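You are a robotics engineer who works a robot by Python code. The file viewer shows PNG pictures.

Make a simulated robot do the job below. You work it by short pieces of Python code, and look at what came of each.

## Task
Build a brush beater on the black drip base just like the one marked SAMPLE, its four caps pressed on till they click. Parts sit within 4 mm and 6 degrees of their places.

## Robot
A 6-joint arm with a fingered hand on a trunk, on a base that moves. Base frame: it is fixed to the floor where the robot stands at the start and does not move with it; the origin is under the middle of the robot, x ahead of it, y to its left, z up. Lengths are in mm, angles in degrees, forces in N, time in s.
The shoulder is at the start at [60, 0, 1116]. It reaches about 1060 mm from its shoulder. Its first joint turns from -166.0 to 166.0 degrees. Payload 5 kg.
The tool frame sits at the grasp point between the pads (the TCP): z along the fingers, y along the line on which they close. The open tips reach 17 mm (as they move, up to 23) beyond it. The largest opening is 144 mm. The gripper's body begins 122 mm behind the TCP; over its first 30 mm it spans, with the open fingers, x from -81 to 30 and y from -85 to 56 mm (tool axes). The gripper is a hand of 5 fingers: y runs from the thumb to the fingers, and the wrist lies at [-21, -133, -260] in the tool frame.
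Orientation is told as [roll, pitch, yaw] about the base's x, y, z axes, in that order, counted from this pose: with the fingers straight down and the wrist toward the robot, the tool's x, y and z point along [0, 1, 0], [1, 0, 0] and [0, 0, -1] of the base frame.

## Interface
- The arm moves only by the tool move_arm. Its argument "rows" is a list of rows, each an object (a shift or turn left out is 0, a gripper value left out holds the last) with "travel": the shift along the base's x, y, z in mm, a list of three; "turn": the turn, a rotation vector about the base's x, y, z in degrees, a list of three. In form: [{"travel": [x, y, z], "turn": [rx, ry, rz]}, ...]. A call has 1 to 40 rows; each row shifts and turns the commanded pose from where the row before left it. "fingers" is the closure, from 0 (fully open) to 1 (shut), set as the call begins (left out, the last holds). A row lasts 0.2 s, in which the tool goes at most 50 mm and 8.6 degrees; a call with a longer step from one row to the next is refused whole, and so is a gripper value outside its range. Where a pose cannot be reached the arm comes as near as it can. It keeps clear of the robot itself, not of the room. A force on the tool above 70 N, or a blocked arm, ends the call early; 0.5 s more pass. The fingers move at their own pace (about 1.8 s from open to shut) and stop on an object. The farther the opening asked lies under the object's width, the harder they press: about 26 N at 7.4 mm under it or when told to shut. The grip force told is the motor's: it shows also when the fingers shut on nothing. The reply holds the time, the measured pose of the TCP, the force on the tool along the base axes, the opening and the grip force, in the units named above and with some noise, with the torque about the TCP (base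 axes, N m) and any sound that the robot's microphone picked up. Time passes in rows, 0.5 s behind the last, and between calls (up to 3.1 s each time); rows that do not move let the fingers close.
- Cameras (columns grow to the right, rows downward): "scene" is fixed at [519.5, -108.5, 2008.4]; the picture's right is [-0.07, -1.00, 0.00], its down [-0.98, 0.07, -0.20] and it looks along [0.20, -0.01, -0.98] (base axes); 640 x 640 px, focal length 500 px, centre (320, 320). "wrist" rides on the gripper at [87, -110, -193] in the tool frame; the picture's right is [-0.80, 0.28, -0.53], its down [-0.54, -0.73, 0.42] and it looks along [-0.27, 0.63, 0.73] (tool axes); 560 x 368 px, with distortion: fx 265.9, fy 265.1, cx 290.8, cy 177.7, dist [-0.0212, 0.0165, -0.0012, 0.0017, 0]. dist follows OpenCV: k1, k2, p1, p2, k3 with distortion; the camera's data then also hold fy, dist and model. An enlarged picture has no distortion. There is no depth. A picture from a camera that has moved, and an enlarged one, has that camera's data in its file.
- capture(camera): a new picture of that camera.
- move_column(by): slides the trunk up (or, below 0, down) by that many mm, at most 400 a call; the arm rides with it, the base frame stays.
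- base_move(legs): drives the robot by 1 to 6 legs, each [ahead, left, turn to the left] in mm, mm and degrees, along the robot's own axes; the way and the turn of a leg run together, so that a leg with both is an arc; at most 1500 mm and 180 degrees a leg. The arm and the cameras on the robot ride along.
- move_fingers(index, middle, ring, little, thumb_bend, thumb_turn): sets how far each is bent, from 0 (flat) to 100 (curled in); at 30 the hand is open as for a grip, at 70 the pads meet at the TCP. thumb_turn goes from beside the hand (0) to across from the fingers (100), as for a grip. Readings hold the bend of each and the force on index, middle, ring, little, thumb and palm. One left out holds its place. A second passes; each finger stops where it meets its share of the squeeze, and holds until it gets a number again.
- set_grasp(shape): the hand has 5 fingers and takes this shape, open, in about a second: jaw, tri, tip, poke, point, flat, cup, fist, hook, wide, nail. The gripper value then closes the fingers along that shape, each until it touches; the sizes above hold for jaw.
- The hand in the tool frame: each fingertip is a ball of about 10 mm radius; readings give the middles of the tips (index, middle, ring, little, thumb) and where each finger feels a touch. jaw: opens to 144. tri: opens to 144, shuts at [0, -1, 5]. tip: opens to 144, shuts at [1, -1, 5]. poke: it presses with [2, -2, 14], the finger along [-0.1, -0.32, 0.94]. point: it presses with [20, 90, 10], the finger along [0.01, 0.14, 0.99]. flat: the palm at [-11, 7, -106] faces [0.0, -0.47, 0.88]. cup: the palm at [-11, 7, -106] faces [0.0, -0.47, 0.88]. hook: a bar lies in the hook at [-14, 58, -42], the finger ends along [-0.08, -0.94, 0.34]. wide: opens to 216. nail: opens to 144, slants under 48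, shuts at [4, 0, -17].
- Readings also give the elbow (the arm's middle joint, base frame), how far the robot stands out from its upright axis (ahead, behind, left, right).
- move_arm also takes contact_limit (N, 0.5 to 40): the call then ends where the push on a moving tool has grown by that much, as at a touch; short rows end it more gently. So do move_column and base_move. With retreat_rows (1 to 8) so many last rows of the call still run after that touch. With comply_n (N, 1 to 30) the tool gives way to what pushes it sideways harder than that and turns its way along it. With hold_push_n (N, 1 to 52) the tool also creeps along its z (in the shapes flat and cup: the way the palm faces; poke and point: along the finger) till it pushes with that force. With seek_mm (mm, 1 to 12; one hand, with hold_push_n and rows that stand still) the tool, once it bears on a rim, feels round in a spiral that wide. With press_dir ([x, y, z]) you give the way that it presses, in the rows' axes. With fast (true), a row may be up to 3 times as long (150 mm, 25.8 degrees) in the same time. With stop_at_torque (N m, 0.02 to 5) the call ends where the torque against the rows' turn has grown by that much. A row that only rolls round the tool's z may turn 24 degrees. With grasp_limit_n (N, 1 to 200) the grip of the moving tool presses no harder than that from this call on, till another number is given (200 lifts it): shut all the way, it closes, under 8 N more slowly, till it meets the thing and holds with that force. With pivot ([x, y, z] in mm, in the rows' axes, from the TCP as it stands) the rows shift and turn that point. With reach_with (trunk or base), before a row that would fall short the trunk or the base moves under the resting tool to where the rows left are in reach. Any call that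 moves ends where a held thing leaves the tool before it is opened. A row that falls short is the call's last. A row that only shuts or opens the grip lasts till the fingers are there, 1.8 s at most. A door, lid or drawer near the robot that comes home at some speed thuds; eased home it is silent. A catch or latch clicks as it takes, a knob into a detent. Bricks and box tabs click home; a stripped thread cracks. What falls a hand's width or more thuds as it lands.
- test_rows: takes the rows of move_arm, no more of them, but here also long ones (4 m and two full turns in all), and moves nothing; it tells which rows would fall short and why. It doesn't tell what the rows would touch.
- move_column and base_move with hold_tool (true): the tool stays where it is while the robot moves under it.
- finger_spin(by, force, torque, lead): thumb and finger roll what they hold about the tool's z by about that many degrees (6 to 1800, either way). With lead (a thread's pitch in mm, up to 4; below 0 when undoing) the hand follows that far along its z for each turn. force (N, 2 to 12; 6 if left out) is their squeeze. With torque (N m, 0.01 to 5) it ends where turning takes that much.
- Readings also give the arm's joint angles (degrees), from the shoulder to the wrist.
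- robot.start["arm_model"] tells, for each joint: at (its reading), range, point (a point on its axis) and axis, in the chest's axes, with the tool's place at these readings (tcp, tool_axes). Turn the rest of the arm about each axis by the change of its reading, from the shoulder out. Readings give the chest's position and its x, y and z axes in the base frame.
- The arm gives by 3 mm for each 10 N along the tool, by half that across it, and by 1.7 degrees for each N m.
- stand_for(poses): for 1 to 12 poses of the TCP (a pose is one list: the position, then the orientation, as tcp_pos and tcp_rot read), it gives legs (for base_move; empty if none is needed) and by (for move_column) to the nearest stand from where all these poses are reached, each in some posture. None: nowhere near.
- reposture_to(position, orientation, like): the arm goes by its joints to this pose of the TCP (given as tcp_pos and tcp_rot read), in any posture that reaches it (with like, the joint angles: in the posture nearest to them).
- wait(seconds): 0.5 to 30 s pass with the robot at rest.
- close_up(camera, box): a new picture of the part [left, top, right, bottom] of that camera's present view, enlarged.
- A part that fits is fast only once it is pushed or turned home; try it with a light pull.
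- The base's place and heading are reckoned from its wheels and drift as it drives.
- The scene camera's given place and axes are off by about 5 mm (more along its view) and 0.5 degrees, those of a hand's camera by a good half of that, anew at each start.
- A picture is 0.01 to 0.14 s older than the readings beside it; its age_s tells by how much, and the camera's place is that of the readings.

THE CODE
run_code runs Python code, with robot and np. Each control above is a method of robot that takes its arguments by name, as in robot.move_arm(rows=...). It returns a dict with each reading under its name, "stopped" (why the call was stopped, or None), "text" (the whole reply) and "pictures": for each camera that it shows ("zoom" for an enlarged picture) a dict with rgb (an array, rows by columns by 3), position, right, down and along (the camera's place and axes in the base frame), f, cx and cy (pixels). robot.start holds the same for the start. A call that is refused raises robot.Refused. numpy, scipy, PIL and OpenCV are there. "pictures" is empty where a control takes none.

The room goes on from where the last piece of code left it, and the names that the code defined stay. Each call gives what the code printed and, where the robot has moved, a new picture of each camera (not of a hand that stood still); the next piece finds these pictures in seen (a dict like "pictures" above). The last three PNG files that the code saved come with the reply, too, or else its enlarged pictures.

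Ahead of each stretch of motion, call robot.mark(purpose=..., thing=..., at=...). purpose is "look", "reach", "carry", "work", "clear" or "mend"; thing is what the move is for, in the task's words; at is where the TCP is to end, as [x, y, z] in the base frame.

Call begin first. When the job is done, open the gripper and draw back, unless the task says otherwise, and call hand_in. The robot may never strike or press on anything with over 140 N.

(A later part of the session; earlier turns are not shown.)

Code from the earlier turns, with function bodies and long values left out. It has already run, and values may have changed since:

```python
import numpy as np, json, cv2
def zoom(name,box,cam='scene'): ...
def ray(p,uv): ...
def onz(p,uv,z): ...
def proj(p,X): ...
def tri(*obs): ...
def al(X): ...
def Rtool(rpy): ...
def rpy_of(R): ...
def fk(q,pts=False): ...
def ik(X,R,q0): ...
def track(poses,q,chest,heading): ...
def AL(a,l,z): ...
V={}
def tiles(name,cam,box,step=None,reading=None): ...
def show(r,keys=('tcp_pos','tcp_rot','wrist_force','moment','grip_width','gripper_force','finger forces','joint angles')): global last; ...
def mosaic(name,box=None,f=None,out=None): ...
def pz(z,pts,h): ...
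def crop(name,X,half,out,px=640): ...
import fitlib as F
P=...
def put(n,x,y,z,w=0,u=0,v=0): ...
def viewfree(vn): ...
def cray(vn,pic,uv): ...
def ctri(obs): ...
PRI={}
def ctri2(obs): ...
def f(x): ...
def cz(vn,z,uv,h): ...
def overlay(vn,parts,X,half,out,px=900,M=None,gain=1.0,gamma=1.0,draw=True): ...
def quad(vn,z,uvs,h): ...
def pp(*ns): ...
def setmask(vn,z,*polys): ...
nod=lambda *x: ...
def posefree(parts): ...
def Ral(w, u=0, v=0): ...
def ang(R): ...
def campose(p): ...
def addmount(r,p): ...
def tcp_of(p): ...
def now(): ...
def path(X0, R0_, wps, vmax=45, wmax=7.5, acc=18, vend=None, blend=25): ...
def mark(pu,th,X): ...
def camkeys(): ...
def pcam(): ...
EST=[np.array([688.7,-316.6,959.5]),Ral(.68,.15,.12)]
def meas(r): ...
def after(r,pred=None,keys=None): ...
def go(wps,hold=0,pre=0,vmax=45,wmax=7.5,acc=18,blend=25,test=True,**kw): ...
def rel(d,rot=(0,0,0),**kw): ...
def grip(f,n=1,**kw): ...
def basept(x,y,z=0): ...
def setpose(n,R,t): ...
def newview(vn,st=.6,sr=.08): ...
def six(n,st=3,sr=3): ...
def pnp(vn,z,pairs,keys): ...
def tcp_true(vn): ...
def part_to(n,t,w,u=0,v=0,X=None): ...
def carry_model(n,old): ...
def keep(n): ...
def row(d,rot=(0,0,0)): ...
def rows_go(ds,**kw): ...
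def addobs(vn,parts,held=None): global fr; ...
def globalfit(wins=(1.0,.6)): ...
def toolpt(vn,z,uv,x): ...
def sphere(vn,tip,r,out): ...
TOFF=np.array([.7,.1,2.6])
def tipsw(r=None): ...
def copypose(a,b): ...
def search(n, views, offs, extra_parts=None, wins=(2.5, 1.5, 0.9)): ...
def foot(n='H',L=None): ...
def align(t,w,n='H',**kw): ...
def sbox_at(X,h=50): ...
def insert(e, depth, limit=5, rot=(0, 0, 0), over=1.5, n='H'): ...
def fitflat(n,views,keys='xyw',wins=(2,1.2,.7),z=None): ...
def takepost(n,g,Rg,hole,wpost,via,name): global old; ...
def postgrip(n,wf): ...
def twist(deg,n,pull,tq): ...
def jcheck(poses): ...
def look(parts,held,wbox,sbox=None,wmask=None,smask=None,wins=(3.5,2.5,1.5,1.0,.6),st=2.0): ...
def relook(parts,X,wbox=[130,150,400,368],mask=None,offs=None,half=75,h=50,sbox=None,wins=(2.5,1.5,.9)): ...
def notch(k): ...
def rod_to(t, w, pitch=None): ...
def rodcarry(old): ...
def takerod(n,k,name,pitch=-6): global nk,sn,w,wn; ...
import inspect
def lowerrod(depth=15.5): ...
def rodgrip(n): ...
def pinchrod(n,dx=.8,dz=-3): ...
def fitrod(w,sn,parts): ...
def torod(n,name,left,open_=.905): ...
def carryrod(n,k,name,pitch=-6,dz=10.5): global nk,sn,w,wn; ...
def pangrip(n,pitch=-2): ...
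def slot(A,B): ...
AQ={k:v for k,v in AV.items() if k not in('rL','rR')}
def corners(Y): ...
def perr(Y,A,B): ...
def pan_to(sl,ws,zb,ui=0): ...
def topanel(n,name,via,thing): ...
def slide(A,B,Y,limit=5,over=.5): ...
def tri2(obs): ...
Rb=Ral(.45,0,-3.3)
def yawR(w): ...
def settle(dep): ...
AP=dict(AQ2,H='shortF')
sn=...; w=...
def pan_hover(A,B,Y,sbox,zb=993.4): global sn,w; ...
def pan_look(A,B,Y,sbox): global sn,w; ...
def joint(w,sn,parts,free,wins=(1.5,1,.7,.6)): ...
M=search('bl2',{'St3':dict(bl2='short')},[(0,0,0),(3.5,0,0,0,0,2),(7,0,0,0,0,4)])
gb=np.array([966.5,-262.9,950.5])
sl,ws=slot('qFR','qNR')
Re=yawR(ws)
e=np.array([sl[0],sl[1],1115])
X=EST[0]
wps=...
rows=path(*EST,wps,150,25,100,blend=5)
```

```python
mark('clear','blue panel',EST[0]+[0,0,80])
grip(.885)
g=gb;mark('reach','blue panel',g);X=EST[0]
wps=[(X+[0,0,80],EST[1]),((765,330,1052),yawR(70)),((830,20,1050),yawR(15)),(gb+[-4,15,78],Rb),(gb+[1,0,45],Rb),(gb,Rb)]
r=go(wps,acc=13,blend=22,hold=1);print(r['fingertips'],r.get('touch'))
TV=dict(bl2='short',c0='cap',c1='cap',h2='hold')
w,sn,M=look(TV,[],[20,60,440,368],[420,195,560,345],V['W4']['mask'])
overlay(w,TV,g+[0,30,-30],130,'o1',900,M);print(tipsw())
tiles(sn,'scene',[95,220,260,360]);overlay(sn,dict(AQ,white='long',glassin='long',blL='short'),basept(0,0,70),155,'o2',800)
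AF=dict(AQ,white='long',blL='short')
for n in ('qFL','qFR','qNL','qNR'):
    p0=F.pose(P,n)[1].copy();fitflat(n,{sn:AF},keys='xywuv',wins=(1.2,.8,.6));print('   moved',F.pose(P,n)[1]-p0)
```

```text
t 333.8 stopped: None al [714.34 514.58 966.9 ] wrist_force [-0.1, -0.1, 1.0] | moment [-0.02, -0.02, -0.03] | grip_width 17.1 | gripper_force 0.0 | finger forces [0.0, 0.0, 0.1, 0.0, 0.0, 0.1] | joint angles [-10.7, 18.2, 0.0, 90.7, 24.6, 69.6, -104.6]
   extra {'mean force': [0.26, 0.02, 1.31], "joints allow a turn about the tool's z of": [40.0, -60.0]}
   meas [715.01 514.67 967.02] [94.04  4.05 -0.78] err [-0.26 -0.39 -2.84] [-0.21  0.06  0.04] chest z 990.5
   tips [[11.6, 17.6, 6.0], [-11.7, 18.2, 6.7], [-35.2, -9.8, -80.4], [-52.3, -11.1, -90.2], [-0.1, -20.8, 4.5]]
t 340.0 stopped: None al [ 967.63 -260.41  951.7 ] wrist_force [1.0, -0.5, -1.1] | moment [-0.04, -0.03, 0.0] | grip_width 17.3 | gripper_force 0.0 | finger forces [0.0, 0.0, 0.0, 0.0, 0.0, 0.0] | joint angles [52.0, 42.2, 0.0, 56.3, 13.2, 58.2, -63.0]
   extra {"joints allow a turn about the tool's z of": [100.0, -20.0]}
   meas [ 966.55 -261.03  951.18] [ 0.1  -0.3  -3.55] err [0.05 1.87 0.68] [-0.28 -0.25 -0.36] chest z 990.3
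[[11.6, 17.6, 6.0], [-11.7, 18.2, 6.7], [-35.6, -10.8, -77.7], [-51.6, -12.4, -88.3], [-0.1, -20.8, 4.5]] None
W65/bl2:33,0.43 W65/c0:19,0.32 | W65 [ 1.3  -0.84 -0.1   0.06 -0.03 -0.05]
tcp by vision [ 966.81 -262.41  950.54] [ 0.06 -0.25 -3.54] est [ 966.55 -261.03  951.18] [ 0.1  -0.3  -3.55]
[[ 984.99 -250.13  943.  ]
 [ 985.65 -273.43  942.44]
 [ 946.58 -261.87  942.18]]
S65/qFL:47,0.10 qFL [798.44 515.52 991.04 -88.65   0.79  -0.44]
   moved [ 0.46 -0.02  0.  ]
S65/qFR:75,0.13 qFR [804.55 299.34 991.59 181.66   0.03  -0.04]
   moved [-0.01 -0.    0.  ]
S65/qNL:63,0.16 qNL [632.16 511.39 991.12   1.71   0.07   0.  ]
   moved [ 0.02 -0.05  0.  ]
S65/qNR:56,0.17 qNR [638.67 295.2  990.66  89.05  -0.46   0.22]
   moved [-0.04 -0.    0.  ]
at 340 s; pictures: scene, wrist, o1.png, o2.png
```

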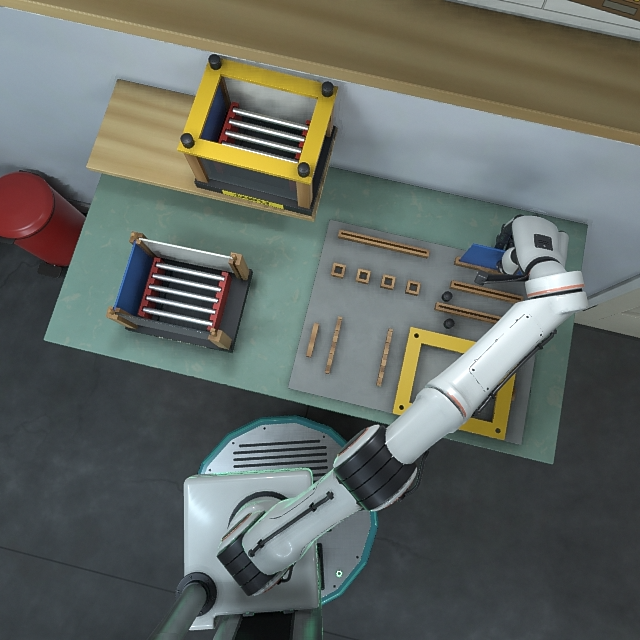

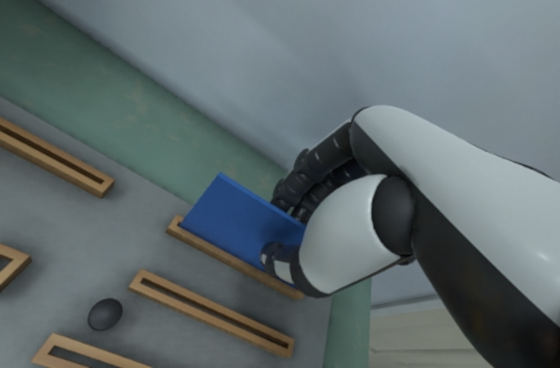

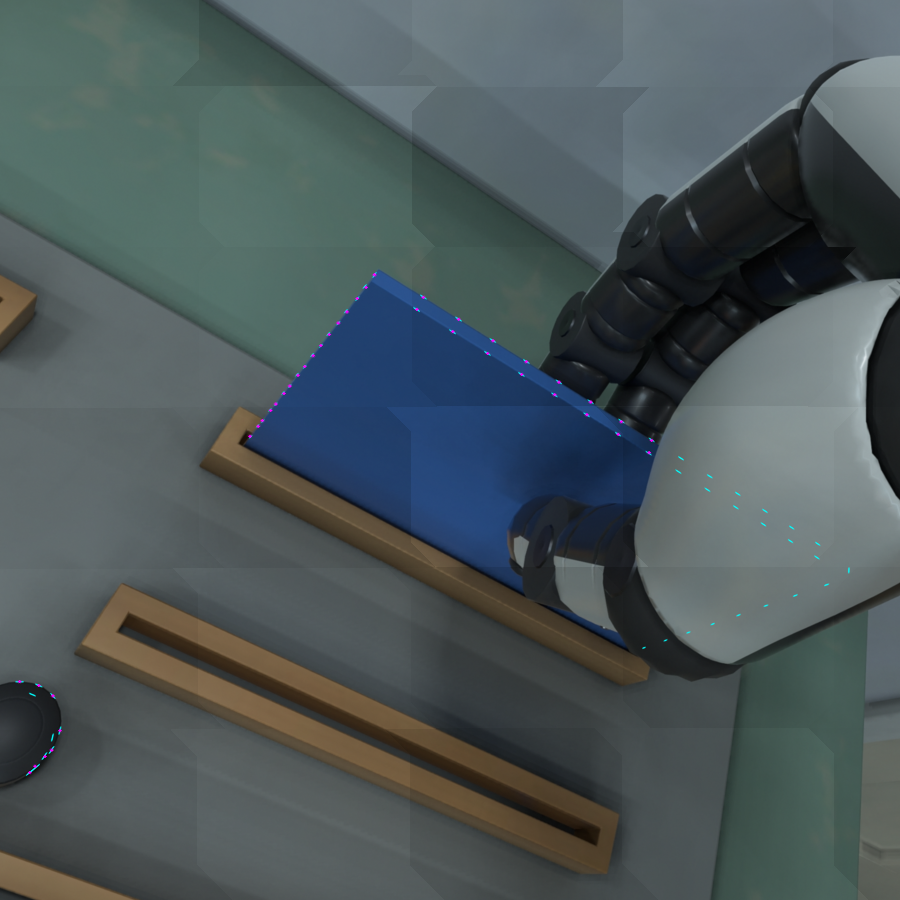

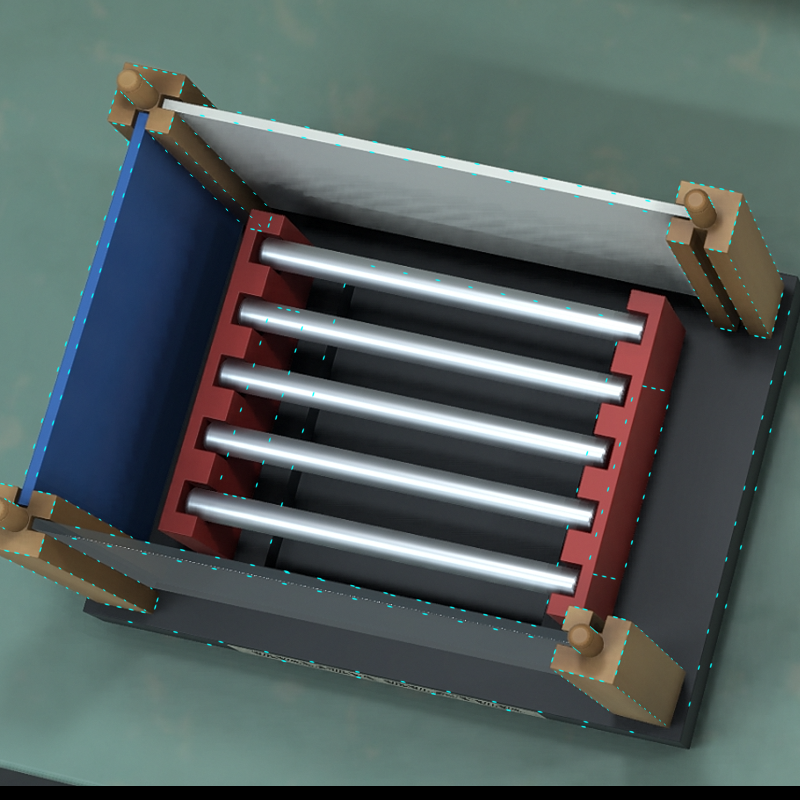

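```python
for n in ('qFL','qFR','qNL','qNR'):
    P[n+'.u']=P[n+'.v']=0.;fitflat(n,{sn:AF},keys='xyw',wins=(1.2,.8,.6))
sv=list(EST)
r=grip(1.0,n=2);print(r.get('touch'));EST[:]=sv;print(tipsw())
assert r['touch'][0] and r['touch'][1] and r['touch'][4]
copypose('H','bl2');settle(21.6)
sl,ws=slot('qFR','qNR');print(sl,ws)
e=pan_to(sl,ws,1016.5);X=EST[0];old=list(EST);print(e[0],ang(e[1]))
wps=[(X+[-1,0,35],EST[1]),((880,-190,1055),yawR(9)),((790,60,1128),yawR(62)),(e[0]+[3,-25,11],e[1]),e]
mark('carry','blue panel',e[0]-[0,0,145])
r=go(wps,acc=10,blend=25,hold=2);carry_model('H',old);print(r['fingertips'],r.get('touch'))
AP=dict(AF,H='shortF')
w,sn=relook(AP,sl+[0,0,40],wbox=[80,40,440,368],sbox=[160,215,260,365],half=130,offs=[(0,0,0),(0,1.5,0),(0,-1.5,0),(1,0,0),(-1,0,0),(0,0,0,0,1.5,0),(0,0,0,0,-1.5,0),(0,0,0,1.5,0,0),(0,0,0,-1.5,0,0)])
perr(P['sY'],'qFR','qNR');print(EST[1].T@(F.pose(P,'H')[1]-EST[0]))
```

```text
S65/qFL:47,0.15 qFL [798.44 515.51 991.04 -88.76   0.     0.  ]
S65/qFR:75,0.13 qFR [804.57 299.36 991.59 181.69   0.     0.  ]
S65/qNL:63,0.16 qNL [632.15 511.4  991.12   1.69   0.     0.  ]
S65/qNR:56,0.20 qNR [638.66 295.21 990.66  89.11   0.     0.  ]
t 341.7 stopped: None al [ 967.43 -261.42  951.5 ] wrist_force [-0.1, -0.3, 0.2] | moment [-0.01, -0.01, 0.01] | grip_width 0.5 | gripper_force 25.7 | finger forces [10.5, 12.3, 0.0, 0.0, 22.7, 0.1] | joint angles [52.0, 42.3, 0.0, 56.4, 13.3, 58.2, -63.1]
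   extra {'mean force': [0.06, 0.01, 0.2], 'touch': [[12.3, 1.2, 4.4], [-11.1, 1.0, 4.2], None, None, [0.0, -2.7, 4.2]], "joints allow a turn about the tool's z of": [100.0, -20.0]}
   meas [ 966.49 -261.63  950.71] [ 0.22 -0.19 -3.52] err [-0.32  0.78  0.17] [0.05 0.01 0.17] chest z 990.3
   tips [[11.6, 7.4, 5.1], [-10.5, 8.4, 5.0], [-35.4, -8.6, -88.8], [-50.7, -9.7, -97.3], [0.1, -10.7, 2.9]]
[[12.3, 1.2, 4.4], [-11.1, 1.0, 4.2], None, None, [0.0, -2.7, 4.2]]
[[ 974.76 -250.14  943.27]
 [ 975.77 -272.24  943.53]
 [ 956.56 -261.65  944.4 ]]
[721.62 297.08 991.13] 91.55733974513694
[ 720.85  297.1  1112.92] [91.55  3.49  0.39]
t 347.2 stopped: None al [ 720.84  298.64 1113.  ] wrist_force [0.1, -0.3, -0.3] | moment [0.01, -0.02, -0.03] | grip_width 0.8 | gripper_force 26.6 | finger forces [10.9, 12.3, 0.0, 0.1, 23.2, 0.1] | joint angles [12.3, 6.7, 0.0, 85.0, 7.6, 105.0, -121.4]
   extra {'mean force': [0.01, 0.05, -1.01], 'touch': [[13.5, 0.5, 3.9], [-12.1, 0.2, 5.1], None, None, [-0.8, -3.1, 3.8]], "joints allow a turn about the tool's z of": [190.0, -40.0]}
   meas [ 720.36  297.99 1112.99] [91.66  3.61  0.56] err [-0.49  0.88  0.07] [0.12 0.16 0.12] chest z 990.4
[[12.5, 7.9, 4.4], [-11.0, 7.6, 4.4], [-36.4, -5.9, -93.4], [-53.0, -8.1, -100.5], [1.0, -10.7, 3.1]] [[13.5, 0.5, 3.9], [-12.1, 0.2, 5.1], None, None, [-0.8, -3.1, 3.8]]
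W66/base:39,0.42 W66/qFR:61,0.23 W66/qNL:58,0.42 W66/qNR:41,0.91 W66/white:2,2.42 W66/blL:20,0.48 | W66 [ 0.67 -0.   -0.6   0.07 -0.06 -0.  ]
tcp by vision [ 720.77  297.56 1112.63] [91.71  3.5   0.56] est [ 720.6   297.55 1112.96] [91.61  3.55  0.48]
scores [52, 52, 52, 52, 52, 52, 52, 41]
W66/H:49,0.42 S66/H:39,0.59
H [ 721.12  297.09 1135.99   90.58   -1.24    0.6 ]
  sd [0.08 0.15 0.21 0.07 0.05 0.07]
corner errors (across, along, up): qFR [-3.81  1.84 26.06] qNR [-1.17  1.81 27.73] lean [ 1.22 -0.64]
[ -0.15   0.95 -23.35]
at 347 s; pictures: scene, wrist, o1.png, o2.png
```

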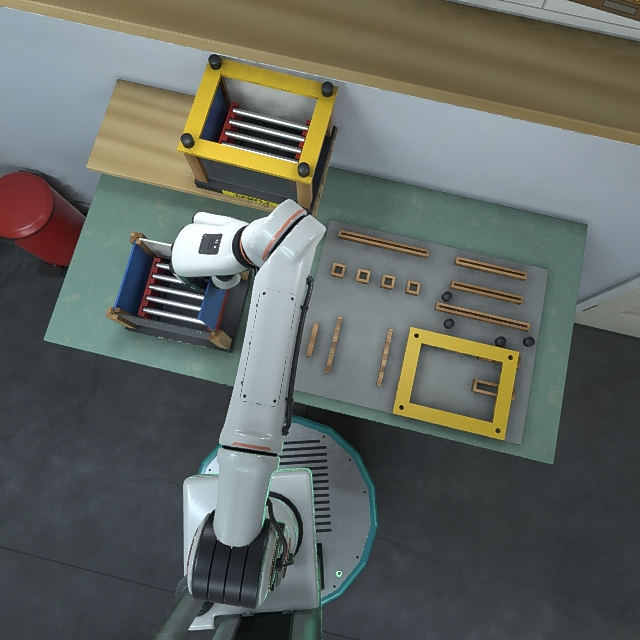

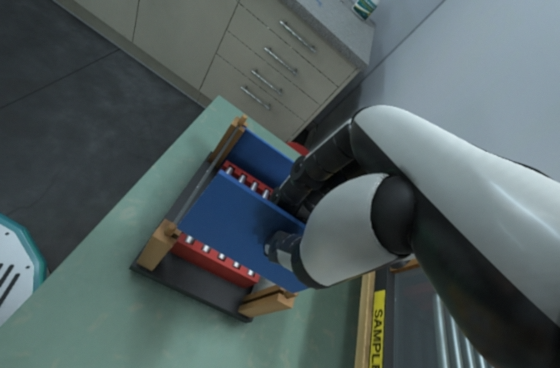

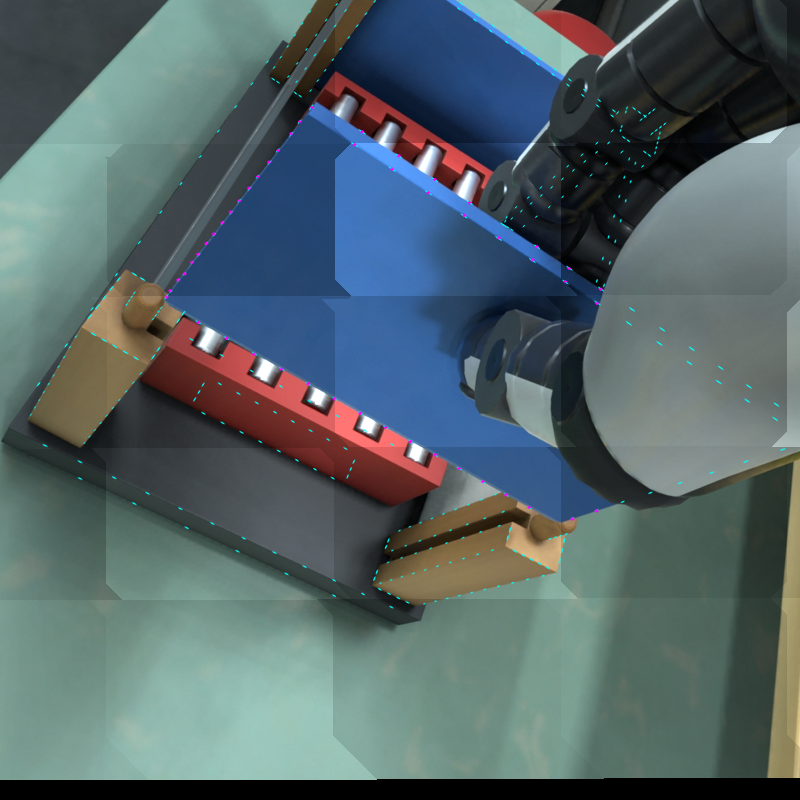

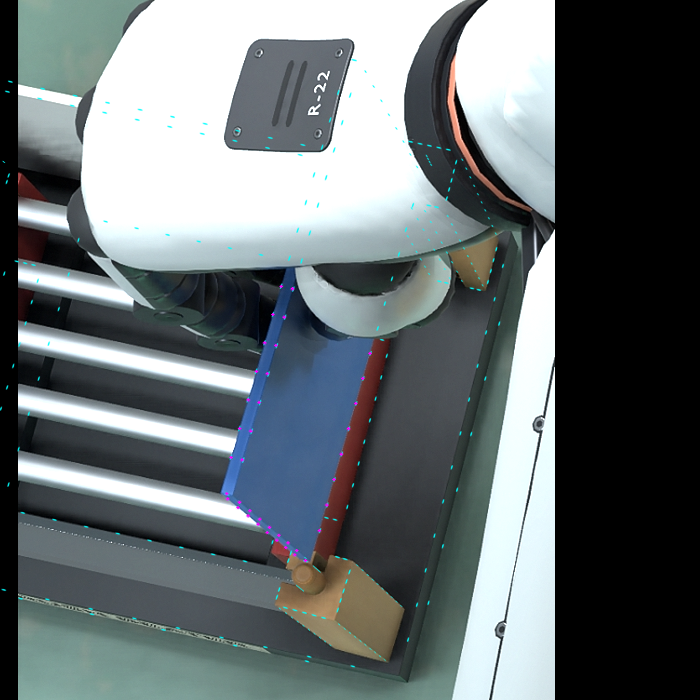

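```python
pan_hover('qFR','qNR',P['sY'],[170,265,260,365],zb=993.8)
```

```text
t 349.0 stopped: None al [ 722.45  296.21 1090.5 ] wrist_force [0.1, 0.7, -1.3] | moment [-0.02, -0.01, 0.0] | grip_width 0.8 | gripper_force 26.0 | finger forces [11.2, 12.1, 0.0, 0.1, 23.4, 0.0] | joint angles [12.9, 6.7, 0.0, 88.6, 10.3, 102.0, -124.2]
   extra {'mean force': [-0.16, 0.14, -1.31], 'touch': [[13.5, 0.7, 4.0], [-13.0, 0.4, 4.6], None, None, [0.0, -3.5, 4.0]], "joints allow a turn about the tool's z of": [200.0, -40.0]}
   meas [ 722.39  296.62 1089.92] [92.74  4.71 -0.17] err [ 0.88 -1.45  1.46] [-0.02 -0.2   0.02] chest z 990.4
[[12.5, 7.9, 4.4], [-12.6, 7.2, 5.7], [-36.4, -5.9, -93.4], [-53.0, -8.1, -100.5], [1.0, -10.7, 3.1]]
W67/base:40,0.55 W67/qFR:57,0.19 W67/qNL:63,0.39 W67/qNR:42,0.95 W67/blL:18,0.37 | W67 [ 0.68 -0.11 -0.32  0.02  0.1   0.09]
tcp by vision [ 722.49  297.12 1088.94] [92.78  4.64 -0.07] est [ 722.39  296.62 1089.92] [92.74  4.71 -0.17]
scores [58, 58, 58, 58, 58, 58, 58]
W67/H:48,0.32 S67/H:39,0.45
H [ 723.03  296.6  1112.15   90.26   -0.83    0.4 ]
  sd [0.07 0.15 0.19 0.07 0.05 0.06]
corner errors (across, along, up): qFR [-3.95 -0.49  2.49] qNR [-0.45 -0.53  3.59] lean [ 0.81 -0.43]
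at 349 s; pictures: scene, wrist, o1.png, o2.png, o3.png
```

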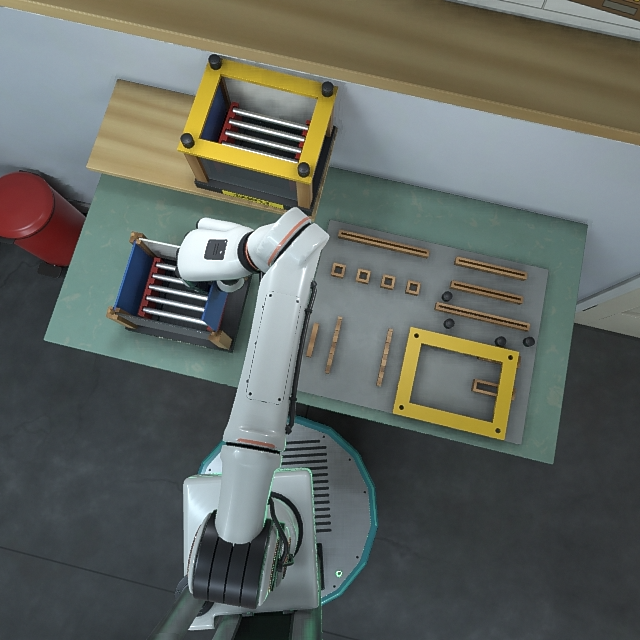

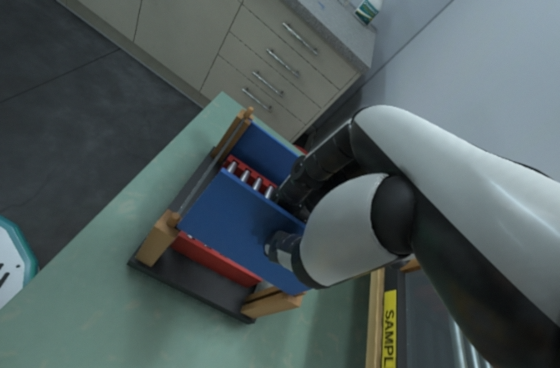

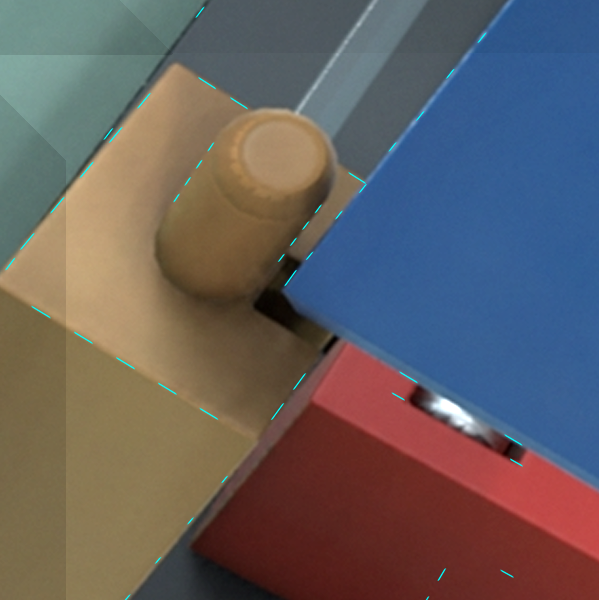

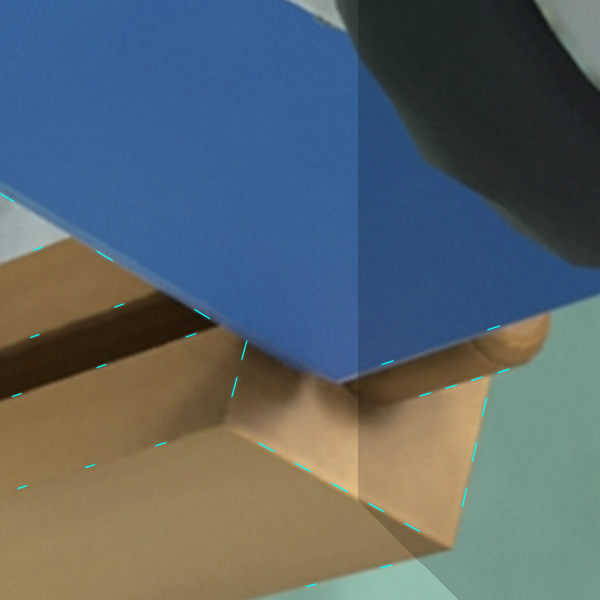

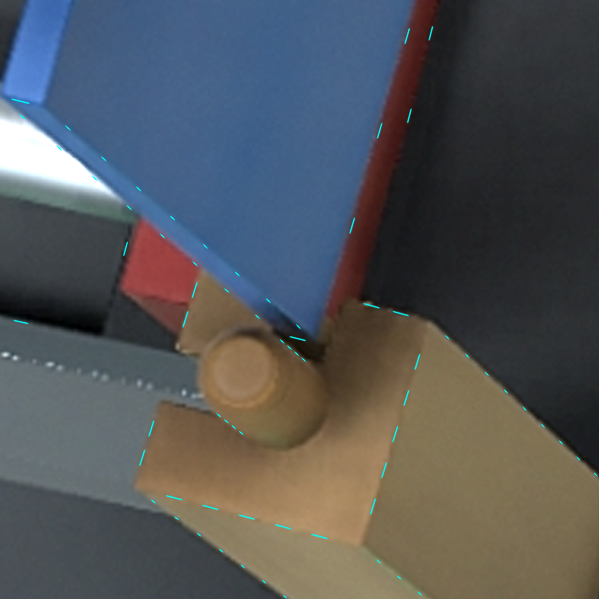

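```python
old=list(EST);r=go([pan_to(sl,ws,993.6)],acc=2,vmax=4,wmax=1,blend=2,hold=1);carry_model('H',old);print(r['fingertips'])
pan_look('qFR','qNR',P['sY'],[170,265,260,365])
```

```text
t 350.3 stopped: None al [ 720.27  298.14 1089.2 ] wrist_force [0.1, -0.7, -1.3] | moment [0.03, -0.01, 0.0] | grip_width 1.4 | gripper_force 26.2 | finger forces [10.9, 12.8, 0.0, 0.1, 23.6, 0.0] | joint angles [13.2, 6.7, 0.0, 88.8, 10.7, 102.7, -126.1]
   extra {'touch': [[12.6, 0.5, 3.2], [-11.9, -0.4, 4.9], None, None, [-0.1, -2.9, 3.6]], "joints allow a turn about the tool's z of": [200.0, -30.0]}
   meas [ 720.64  298.21 1089.06] [93.96  5.51 -0.3 ] err [-0.59  0.28  0.66] [ 0.04  0.06 -0.13] chest z 990.4
[[12.5, 7.9, 4.4], [-11.4, 6.5, 5.0], [-36.4, -5.9, -93.4], [-53.0, -8.1, -100.5], [1.0, -10.7, 3.1]]
W68/base:37,0.43 W68/qFR:60,0.13 W68/qNL:61,0.40 W68/qNR:38,0.98 W68/blL:18,0.48 | W68 [ 0.18 -0.84  0.07  0.06  0.05  0.01]
tcp by vision [ 721.01  297.65 1089.05] [93.96  5.45 -0.23] est [ 720.94  298.07 1088.73] [94.03  5.49 -0.32]
scores [57, 57, 57, 57, 57, 57, 57]
W68/H:48,0.48 S68/H:39,0.40
H [ 720.96  296.77 1112.6    91.76   -0.12   -0.08]
  sd [0.07 0.15 0.19 0.06 0.05 0.06]
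corner errors (across, along, up): qFR [-0.28  0.51  3.57] qNR [-0.82  0.51  3.37] lean [0.12 0.08]
at 350 s; pictures: scene, wrist, o1.png, o2.png, o3.png
```

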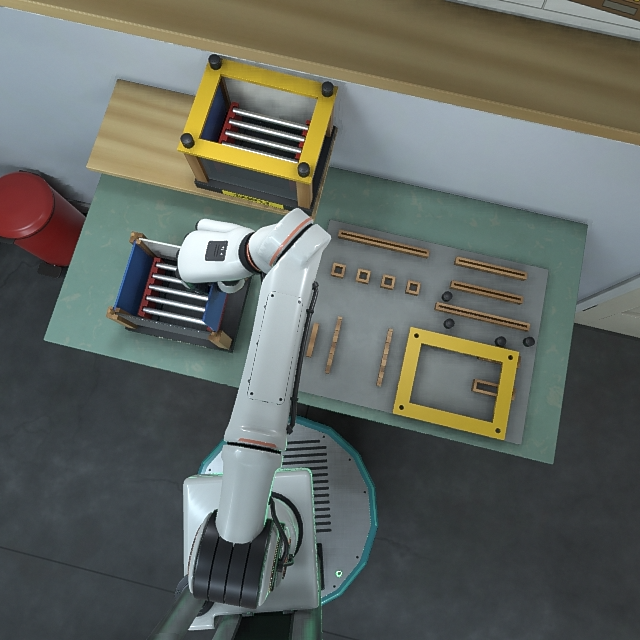

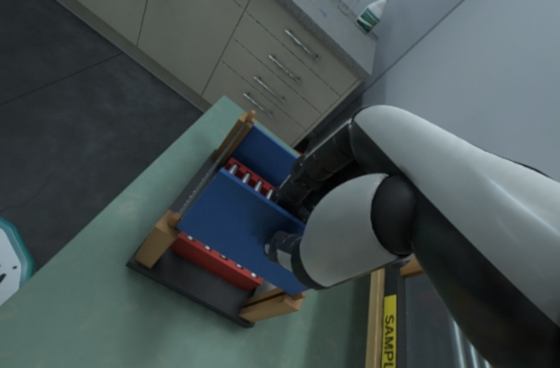

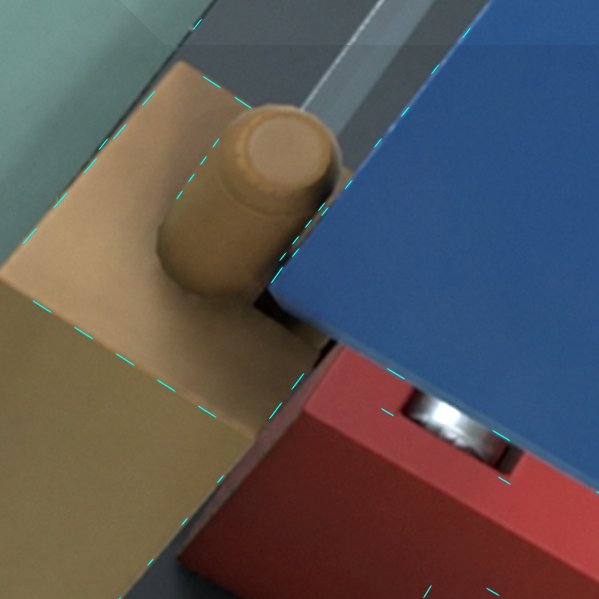

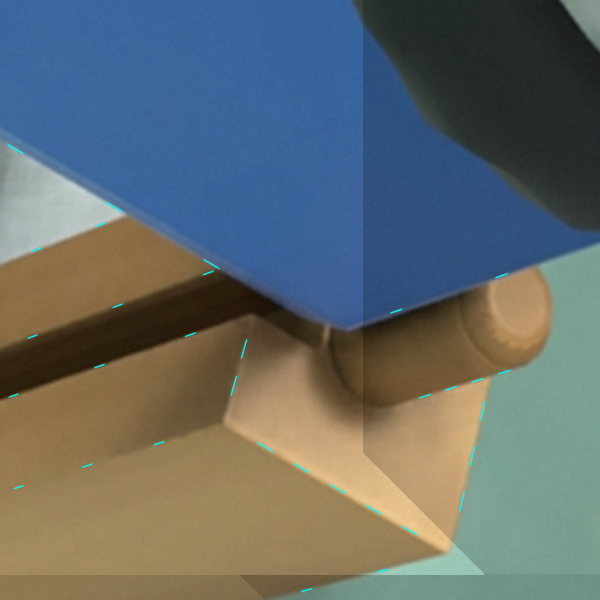

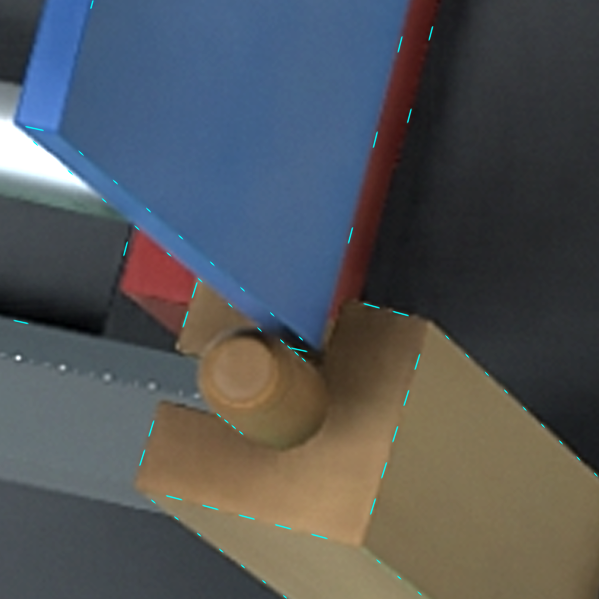

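```python
r=slide('qFR','qNR',P['sY'],over=0)
tiles('St4','scene',[150,220,270,365]);overlay('St4',dict(AQ,H='long'),sl+[0,30,-20],130,'o2',900,draw=False)
tiles('Wt4','wrist',[100,110,400,368]);viewfree('Wt4');overlay('Wt4',{},sl+[0,0,-30],130,'o1',900,gain=1.4)
```

```text
first (array([0.63, 0.36, 0.  ]), array([ 0.12,  0.08, -0.2 ])) 33
t 357.1 stopped: None al [721.82 298.21 968.5 ] wrist_force [-1.5, 0.8, 2.5] | moment [-0.01, 0.04, 0.0] | grip_width 0.9 | gripper_force 25.8 | finger forces [11.1, 12.0, 0.0, 0.1, 23.0, 0.1] | joint angles [13.2, 9.8, 0.0, 102.3, 19.6, 87.1, -131.0]
   extra {'touch': [[10.4, 1.3, 4.1], [-13.3, 0.2, 5.6], None, None, [-1.2, -2.8, 3.8]], "joints allow a turn about the tool's z of": [60.0, -40.0]}
   meas [722.06 297.71 968.01] [93.94  5.48 -0.22] err [ 0.41 -0.3   2.56] [-0.09 -0.07  0.17] chest z 990.5
bottom z [873.6, 873.5] [[10.4, 1.3, 4.1], [-13.3, 0.2, 5.6], None, None, [-1.2, -2.8, 3.8]]
at 357 s; pictures: scene, wrist, o2.png, o1.png
```

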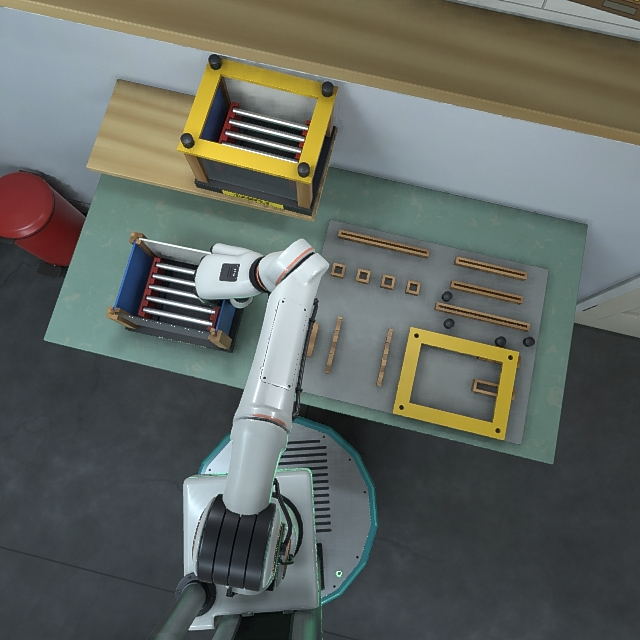

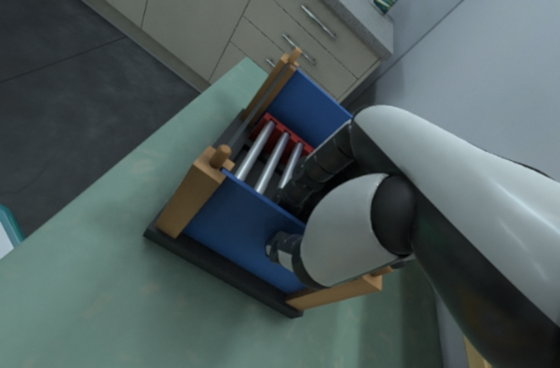

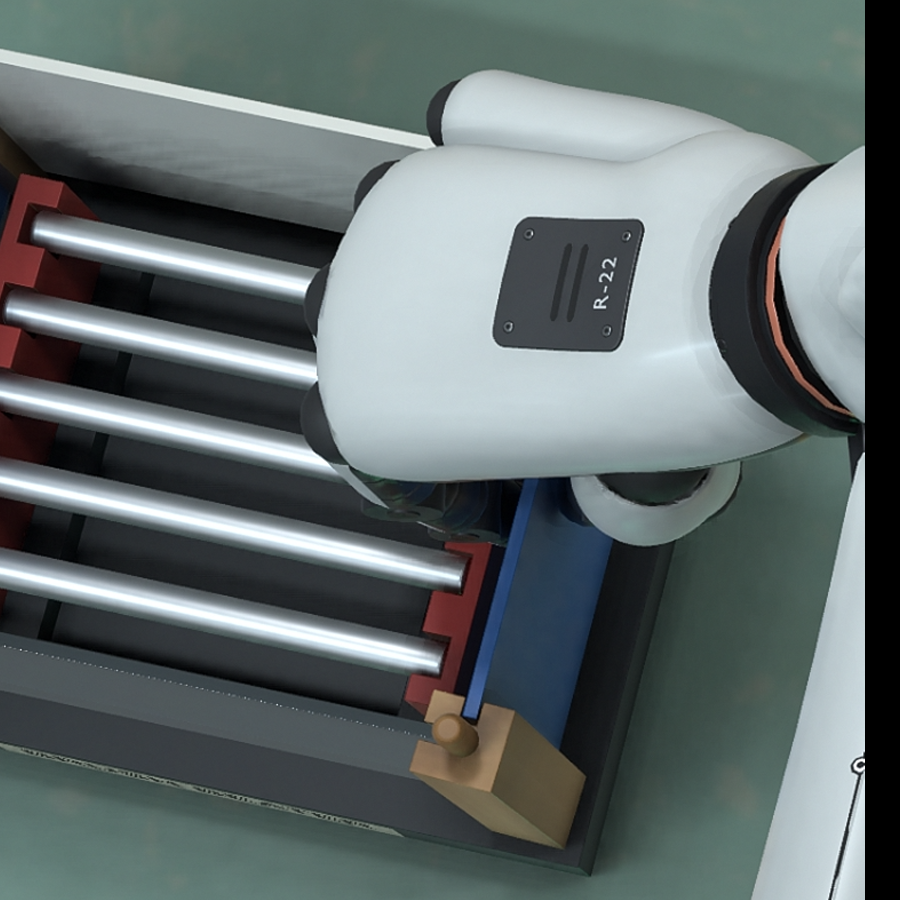

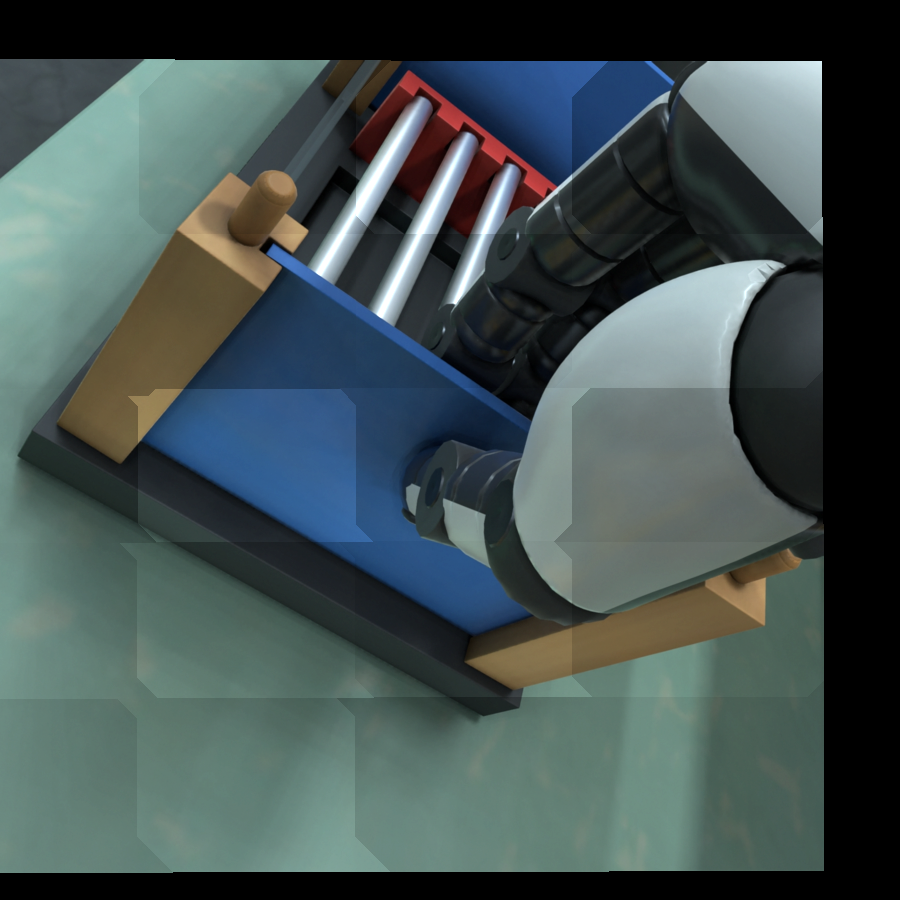

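```python
put('blR',sl[0],sl[1],990,ws)
tiles('St4','scene',[385,320,530,450]);pp('frame');copypose('frame_b','frame')
fitflat('frame',{'St4':dict(frame='frame')},wins=(1.5,1,.7))
Rf,tf=F.pose(P,'frame');bm=tf+Rf@[(P['fX']+P['fix'])/2,0,-P['ft']/2];print(bm)
Rg=Ral(P['frame.w'],P['frame.u'],2.8);g=bm+[.9,-.4,8.1];print(g)
mark('clear','blue panel',EST[0]+[0,0,80])
grip(.70)
mark('reach','yellow frame',g);X=EST[0]
wps=[(X+[0,0,80],EST[1]),((790,120,1045),Ral(55,1,3)),((775,-150,990),Ral(8,0,3)),(g+[0,0,60],Rg),(g+[0,0,12],Rg)]
r=go(wps,acc=13,blend=22,hold=1);print(r['fingertips'],r.get('touch'))
TV=dict(frame='frame',c0='cap',c1='cap',c2='cap',c3='cap',h2='hold')
w,sn,M=look(TV,[],[20,60,440,368],[385,290,540,450],V['W4']['mask'])
overlay(w,TV,g+[-10,30,0],130,'o1',900,M);print(tipsw())
tiles(sn,'scene',[95,220,260,360]);AF=dict(AQ,white='long',blL='short',blR='short');overlay(sn,dict(AF,glassin='long'),basept(0,0,70),160,'o2',800)
for n in ('qFL','qFR','qNL','qNR'):
    p0=F.pose(P,n)[1].copy();fitflat(n,{sn:AF},keys='xyw',wins=(1.2,.8,.6));print('   moved',F.pose(P,n)[1]-p0)
```

```text
frame [ 678.86 -232.08  875.68    0.45   -0.95   -0.74]
St4/frame:140,0.11 frame [ 678.82 -232.07  875.68    0.46   -0.95   -0.74]
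[ 763.39 -231.46  872.91]
[ 764.29 -231.86  881.01]
t 359.0 stopped: None al [720.55 298.23 965.8 ] wrist_force [0.3, -0.3, -0.2] | moment [-0.02, 0.0, -0.03] | grip_width 45.0 | gripper_force 0.0 | finger forces [0.0, 0.0, 0.1, 0.1, 0.0, 0.1] | joint angles [13.1, 9.7, 0.0, 102.5, 19.7, 86.8, -131.1]
   extra {'mean force': [-0.02, 0.21, 0.96], "joints allow a turn about the tool's z of": [60.0, -40.0]}
   meas [721.16 298.55 965.49] [94.03  5.5  -0.28] err [-0.9   0.84 -2.52] [ 0.02 -0.07  0.09] chest z 990.4
   tips [[12.2, 32.0, 5.0], [-12.5, 31.1, 5.3], [-35.3, -9.5, -78.5], [-52.1, -10.7, -88.7], [-0.2, -33.1, 3.4]]
t 364.0 stopped: None al [ 764.98 -231.42  892.6 ] wrist_force [-0.2, -0.4, -0.8] | moment [0.02, -0.02, 0.02] | grip_width 45.0 | gripper_force 0.0 | finger forces [0.1, 0.0, 0.1, 0.1, 0.1, 0.1] | joint angles [59.9, 17.1, 0.0, 100.8, 22.8, 46.9, -78.0]
   extra {"joints allow a turn about the tool's z of": [20.0, -80.0]}
   meas [ 764.63 -231.3   891.91] [ 0.19 -0.99  2.74] err [ 0.34  0.56 -1.1 ] [-0.05 -0.06 -0.27] chest z 989.4
[[12.2, 32.0, 5.0], [-12.5, 31.1, 5.3], [-35.3, -9.5, -78.5], [-50.7, -12.2, -88.2], [-0.9, -33.1, 4.2]] None
W69/frame:50,0.20 W69/c0:26,0.41 W69/c1:28,0.36 W69/c3:1,0.86 | W69 [ 0.83 -1.24  0.56  0.04 -0.07  0.07]
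tcp by vision [ 765.45 -232.13  891.84] [ 0.22 -0.92  2.81] est [ 764.46 -231.58  892.46] [ 0.32 -0.97  2.77]
[[ 797.08 -219.25  882.46]
 [ 796.27 -243.95  882.6 ]
 [ 732.16 -232.55  886.67]]
S69/qFL:48,0.14 qFL [798.44 515.51 991.04 -88.76   0.     0.  ]
   moved [0. 0. 0.]
S69/qFR:56,0.12 qFR [804.86 299.41 991.59 181.65   0.     0.  ]
   moved [0.29 0.05 0.  ]
S69/qNL:63,0.15 qNL [632.16 511.4  991.12   1.69   0.     0.  ]
   moved [ 0. -0.  0.]
S69/qNR:56,0.19 qNR [638.65 295.19 990.66  89.11   0.     0.  ]
   moved [-0.02 -0.01  0.  ]
at 364 s; pictures: scene, wrist, o1.png, o2.png
```

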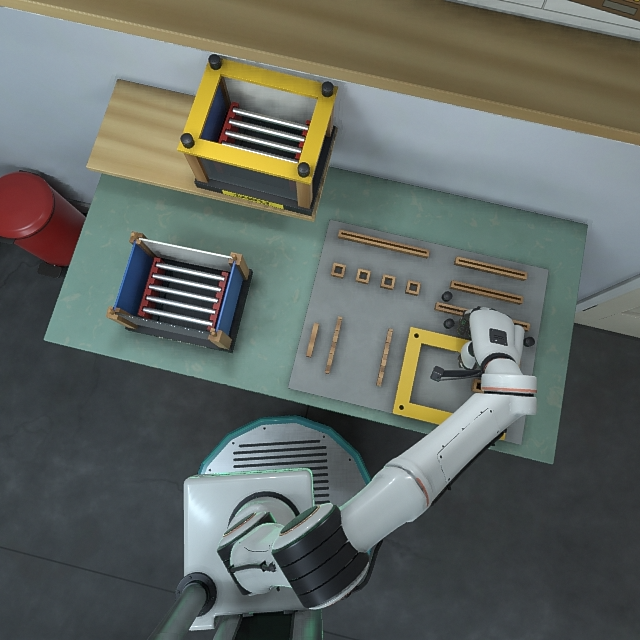

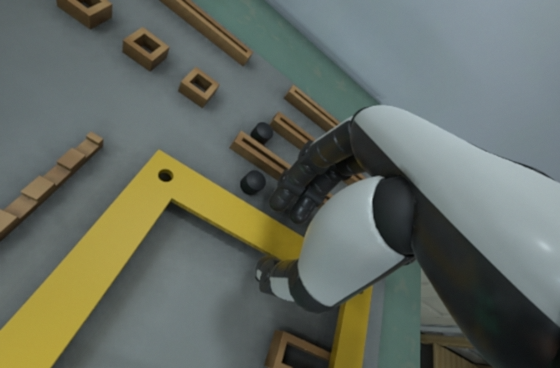

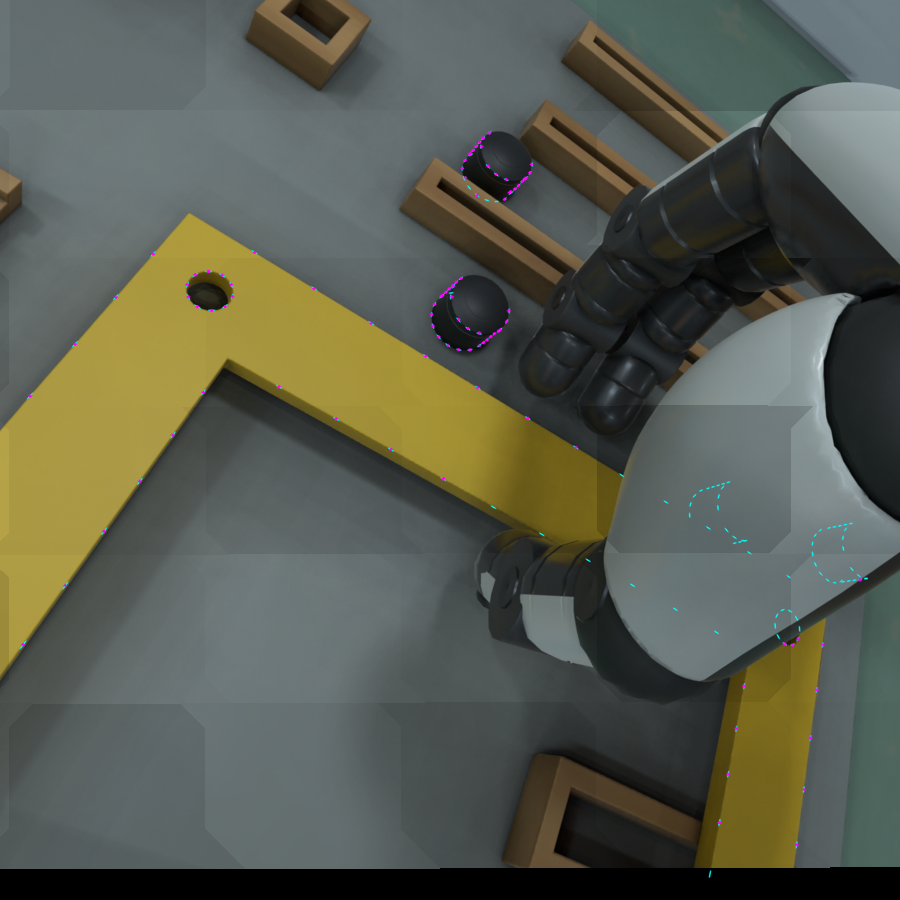

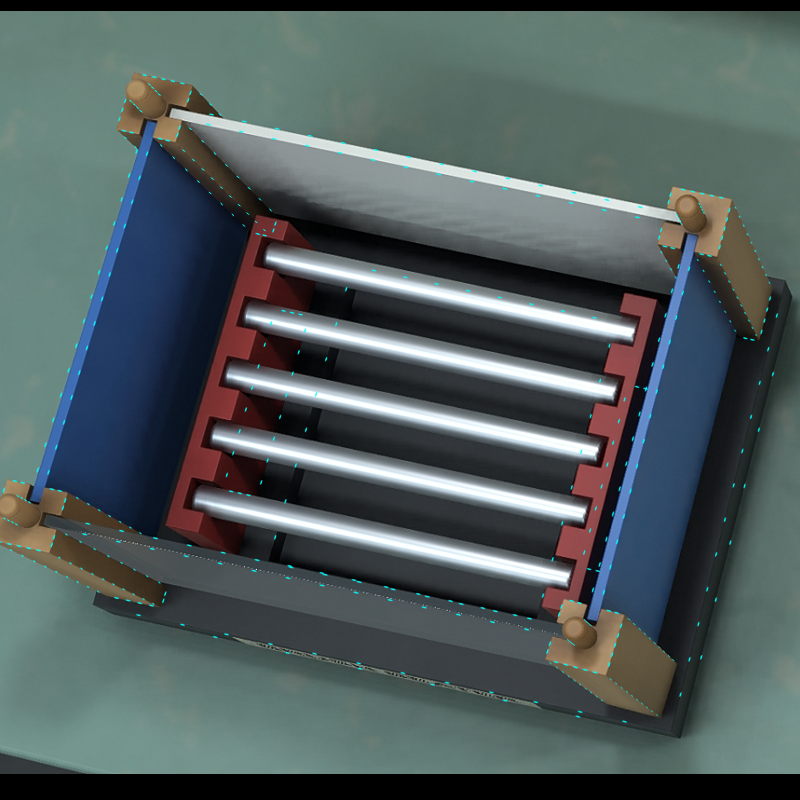

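```python
r=go([(g+[0,0,.1],Rg)],acc=5,blend=2,contact_limit=5)
r=grip(1.0,n=2);print(r.get('touch'));print(tipsw())
w,sn,M=look(dict(c0='cap',c1='cap',h2='hold',h1='hold'),[],[20,20,440,368],[385,290,540,450],V['W4']['mask'])
copypose('H','frame');PV=dict(H='frame',c0='cap',c1='cap')
M=search('H',{w:PV,sn:PV},[(0,0,0),(1,0,0),(-1,0,0)])
overlay(w,PV,g+[-10,30,0],130,'o1',900,M);print(tipsw());print([EST[0]+EST[1]@(np.array(t)+TOFF) for t in r['touch'] if t])
```

```text
t 364.9 stopped: None al [ 763.45 -230.23  883.1 ] wrist_force [0.4, -0.1, 0.2] | moment [0.01, 0.01, -0.03] | grip_width 45.0 | gripper_force 0.0 | finger forces [0.0, 0.1, 0.1, 0.0, 0.0, 0.0] | joint angles [60.0, 17.6, 0.0, 101.7, 24.1, 45.8, -78.9]
   extra {"joints allow a turn about the tool's z of": [20.0, -80.0]}
   meas [ 764.14 -230.72  882.92] [ 0.25 -0.81  2.76] err [-0.15  1.14  1.81] [ 0.13 -0.04 -0.21] chest z 989.4
t 366.4 stopped: None al [ 762.94 -232.91  882.5 ] wrist_force [-0.4, -0.3, -0.5] | moment [-0.02, -0.09, 0.03] | grip_width 28.1 | gripper_force 26.3 | finger forces [12.1, 11.2, 0.1, 0.0, 23.4, 0.0] | joint angles [60.1, 17.6, 0.0, 101.8, 24.4, 45.7, -79.3]
   extra {'mean force': [0.0, -0.13, 0.15], 'touch': [[11.3, 15.0, 6.4], [-13.5, 14.5, 5.2], None, None, [-0.1, -16.1, 3.0]], "joints allow a turn about the tool's z of": [20.0, -80.0]}
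   meas [ 763.27 -233.25  882.63] [ 0.24 -1.03  2.65] err [-0.87 -2.53 -0.3 ] [-0.22 -0.11 -0.  ] chest z 989.4
   tips [[11.8, 22.3, 4.2], [-13.0, 21.5, 3.6], [-34.7, -9.4, -84.5], [-51.1, -10.6, -93.1], [0.1, -24.8, 4.1]]
[[11.3, 15.0, 6.4], [-13.5, 14.5, 5.2], None, None, [-0.1, -16.1, 3.0]]
[[ 785.27 -220.79  874.57]
 [ 784.62 -245.58  875.65]
 [ 738.28 -232.67  877.06]]
W70/c0:26,0.32 W70/c1:29,0.40 | W70 [ 0.04  1.11 -1.57  0.02 -0.01 -0.03]
tcp by vision [ 763.61 -232.48  881.16] [ 0.22 -1.02  2.7 ] est [ 763.27 -233.25  882.63] [ 0.24 -1.03  2.65]
scores [112, 112, 112]
W70/H:55,0.22 S70/H:74,0.15
H [ 677.42 -231.52  875.42   -0.01   -1.08   -0.87]
  sd [0.06 0.03 0.11 0.02 0.04 0.1 ]
[[ 785.61 -220.02  873.1 ]
 [ 784.94 -244.81  874.17]
 [ 738.61 -231.88  875.62]]
[array([ 778.21, -220.59,  871.25]), array([ 777.88, -245.36,  872.91]), array([ 747.36, -232.03,  876.32])]
at 366 s; pictures: scene, wrist, o1.png
```

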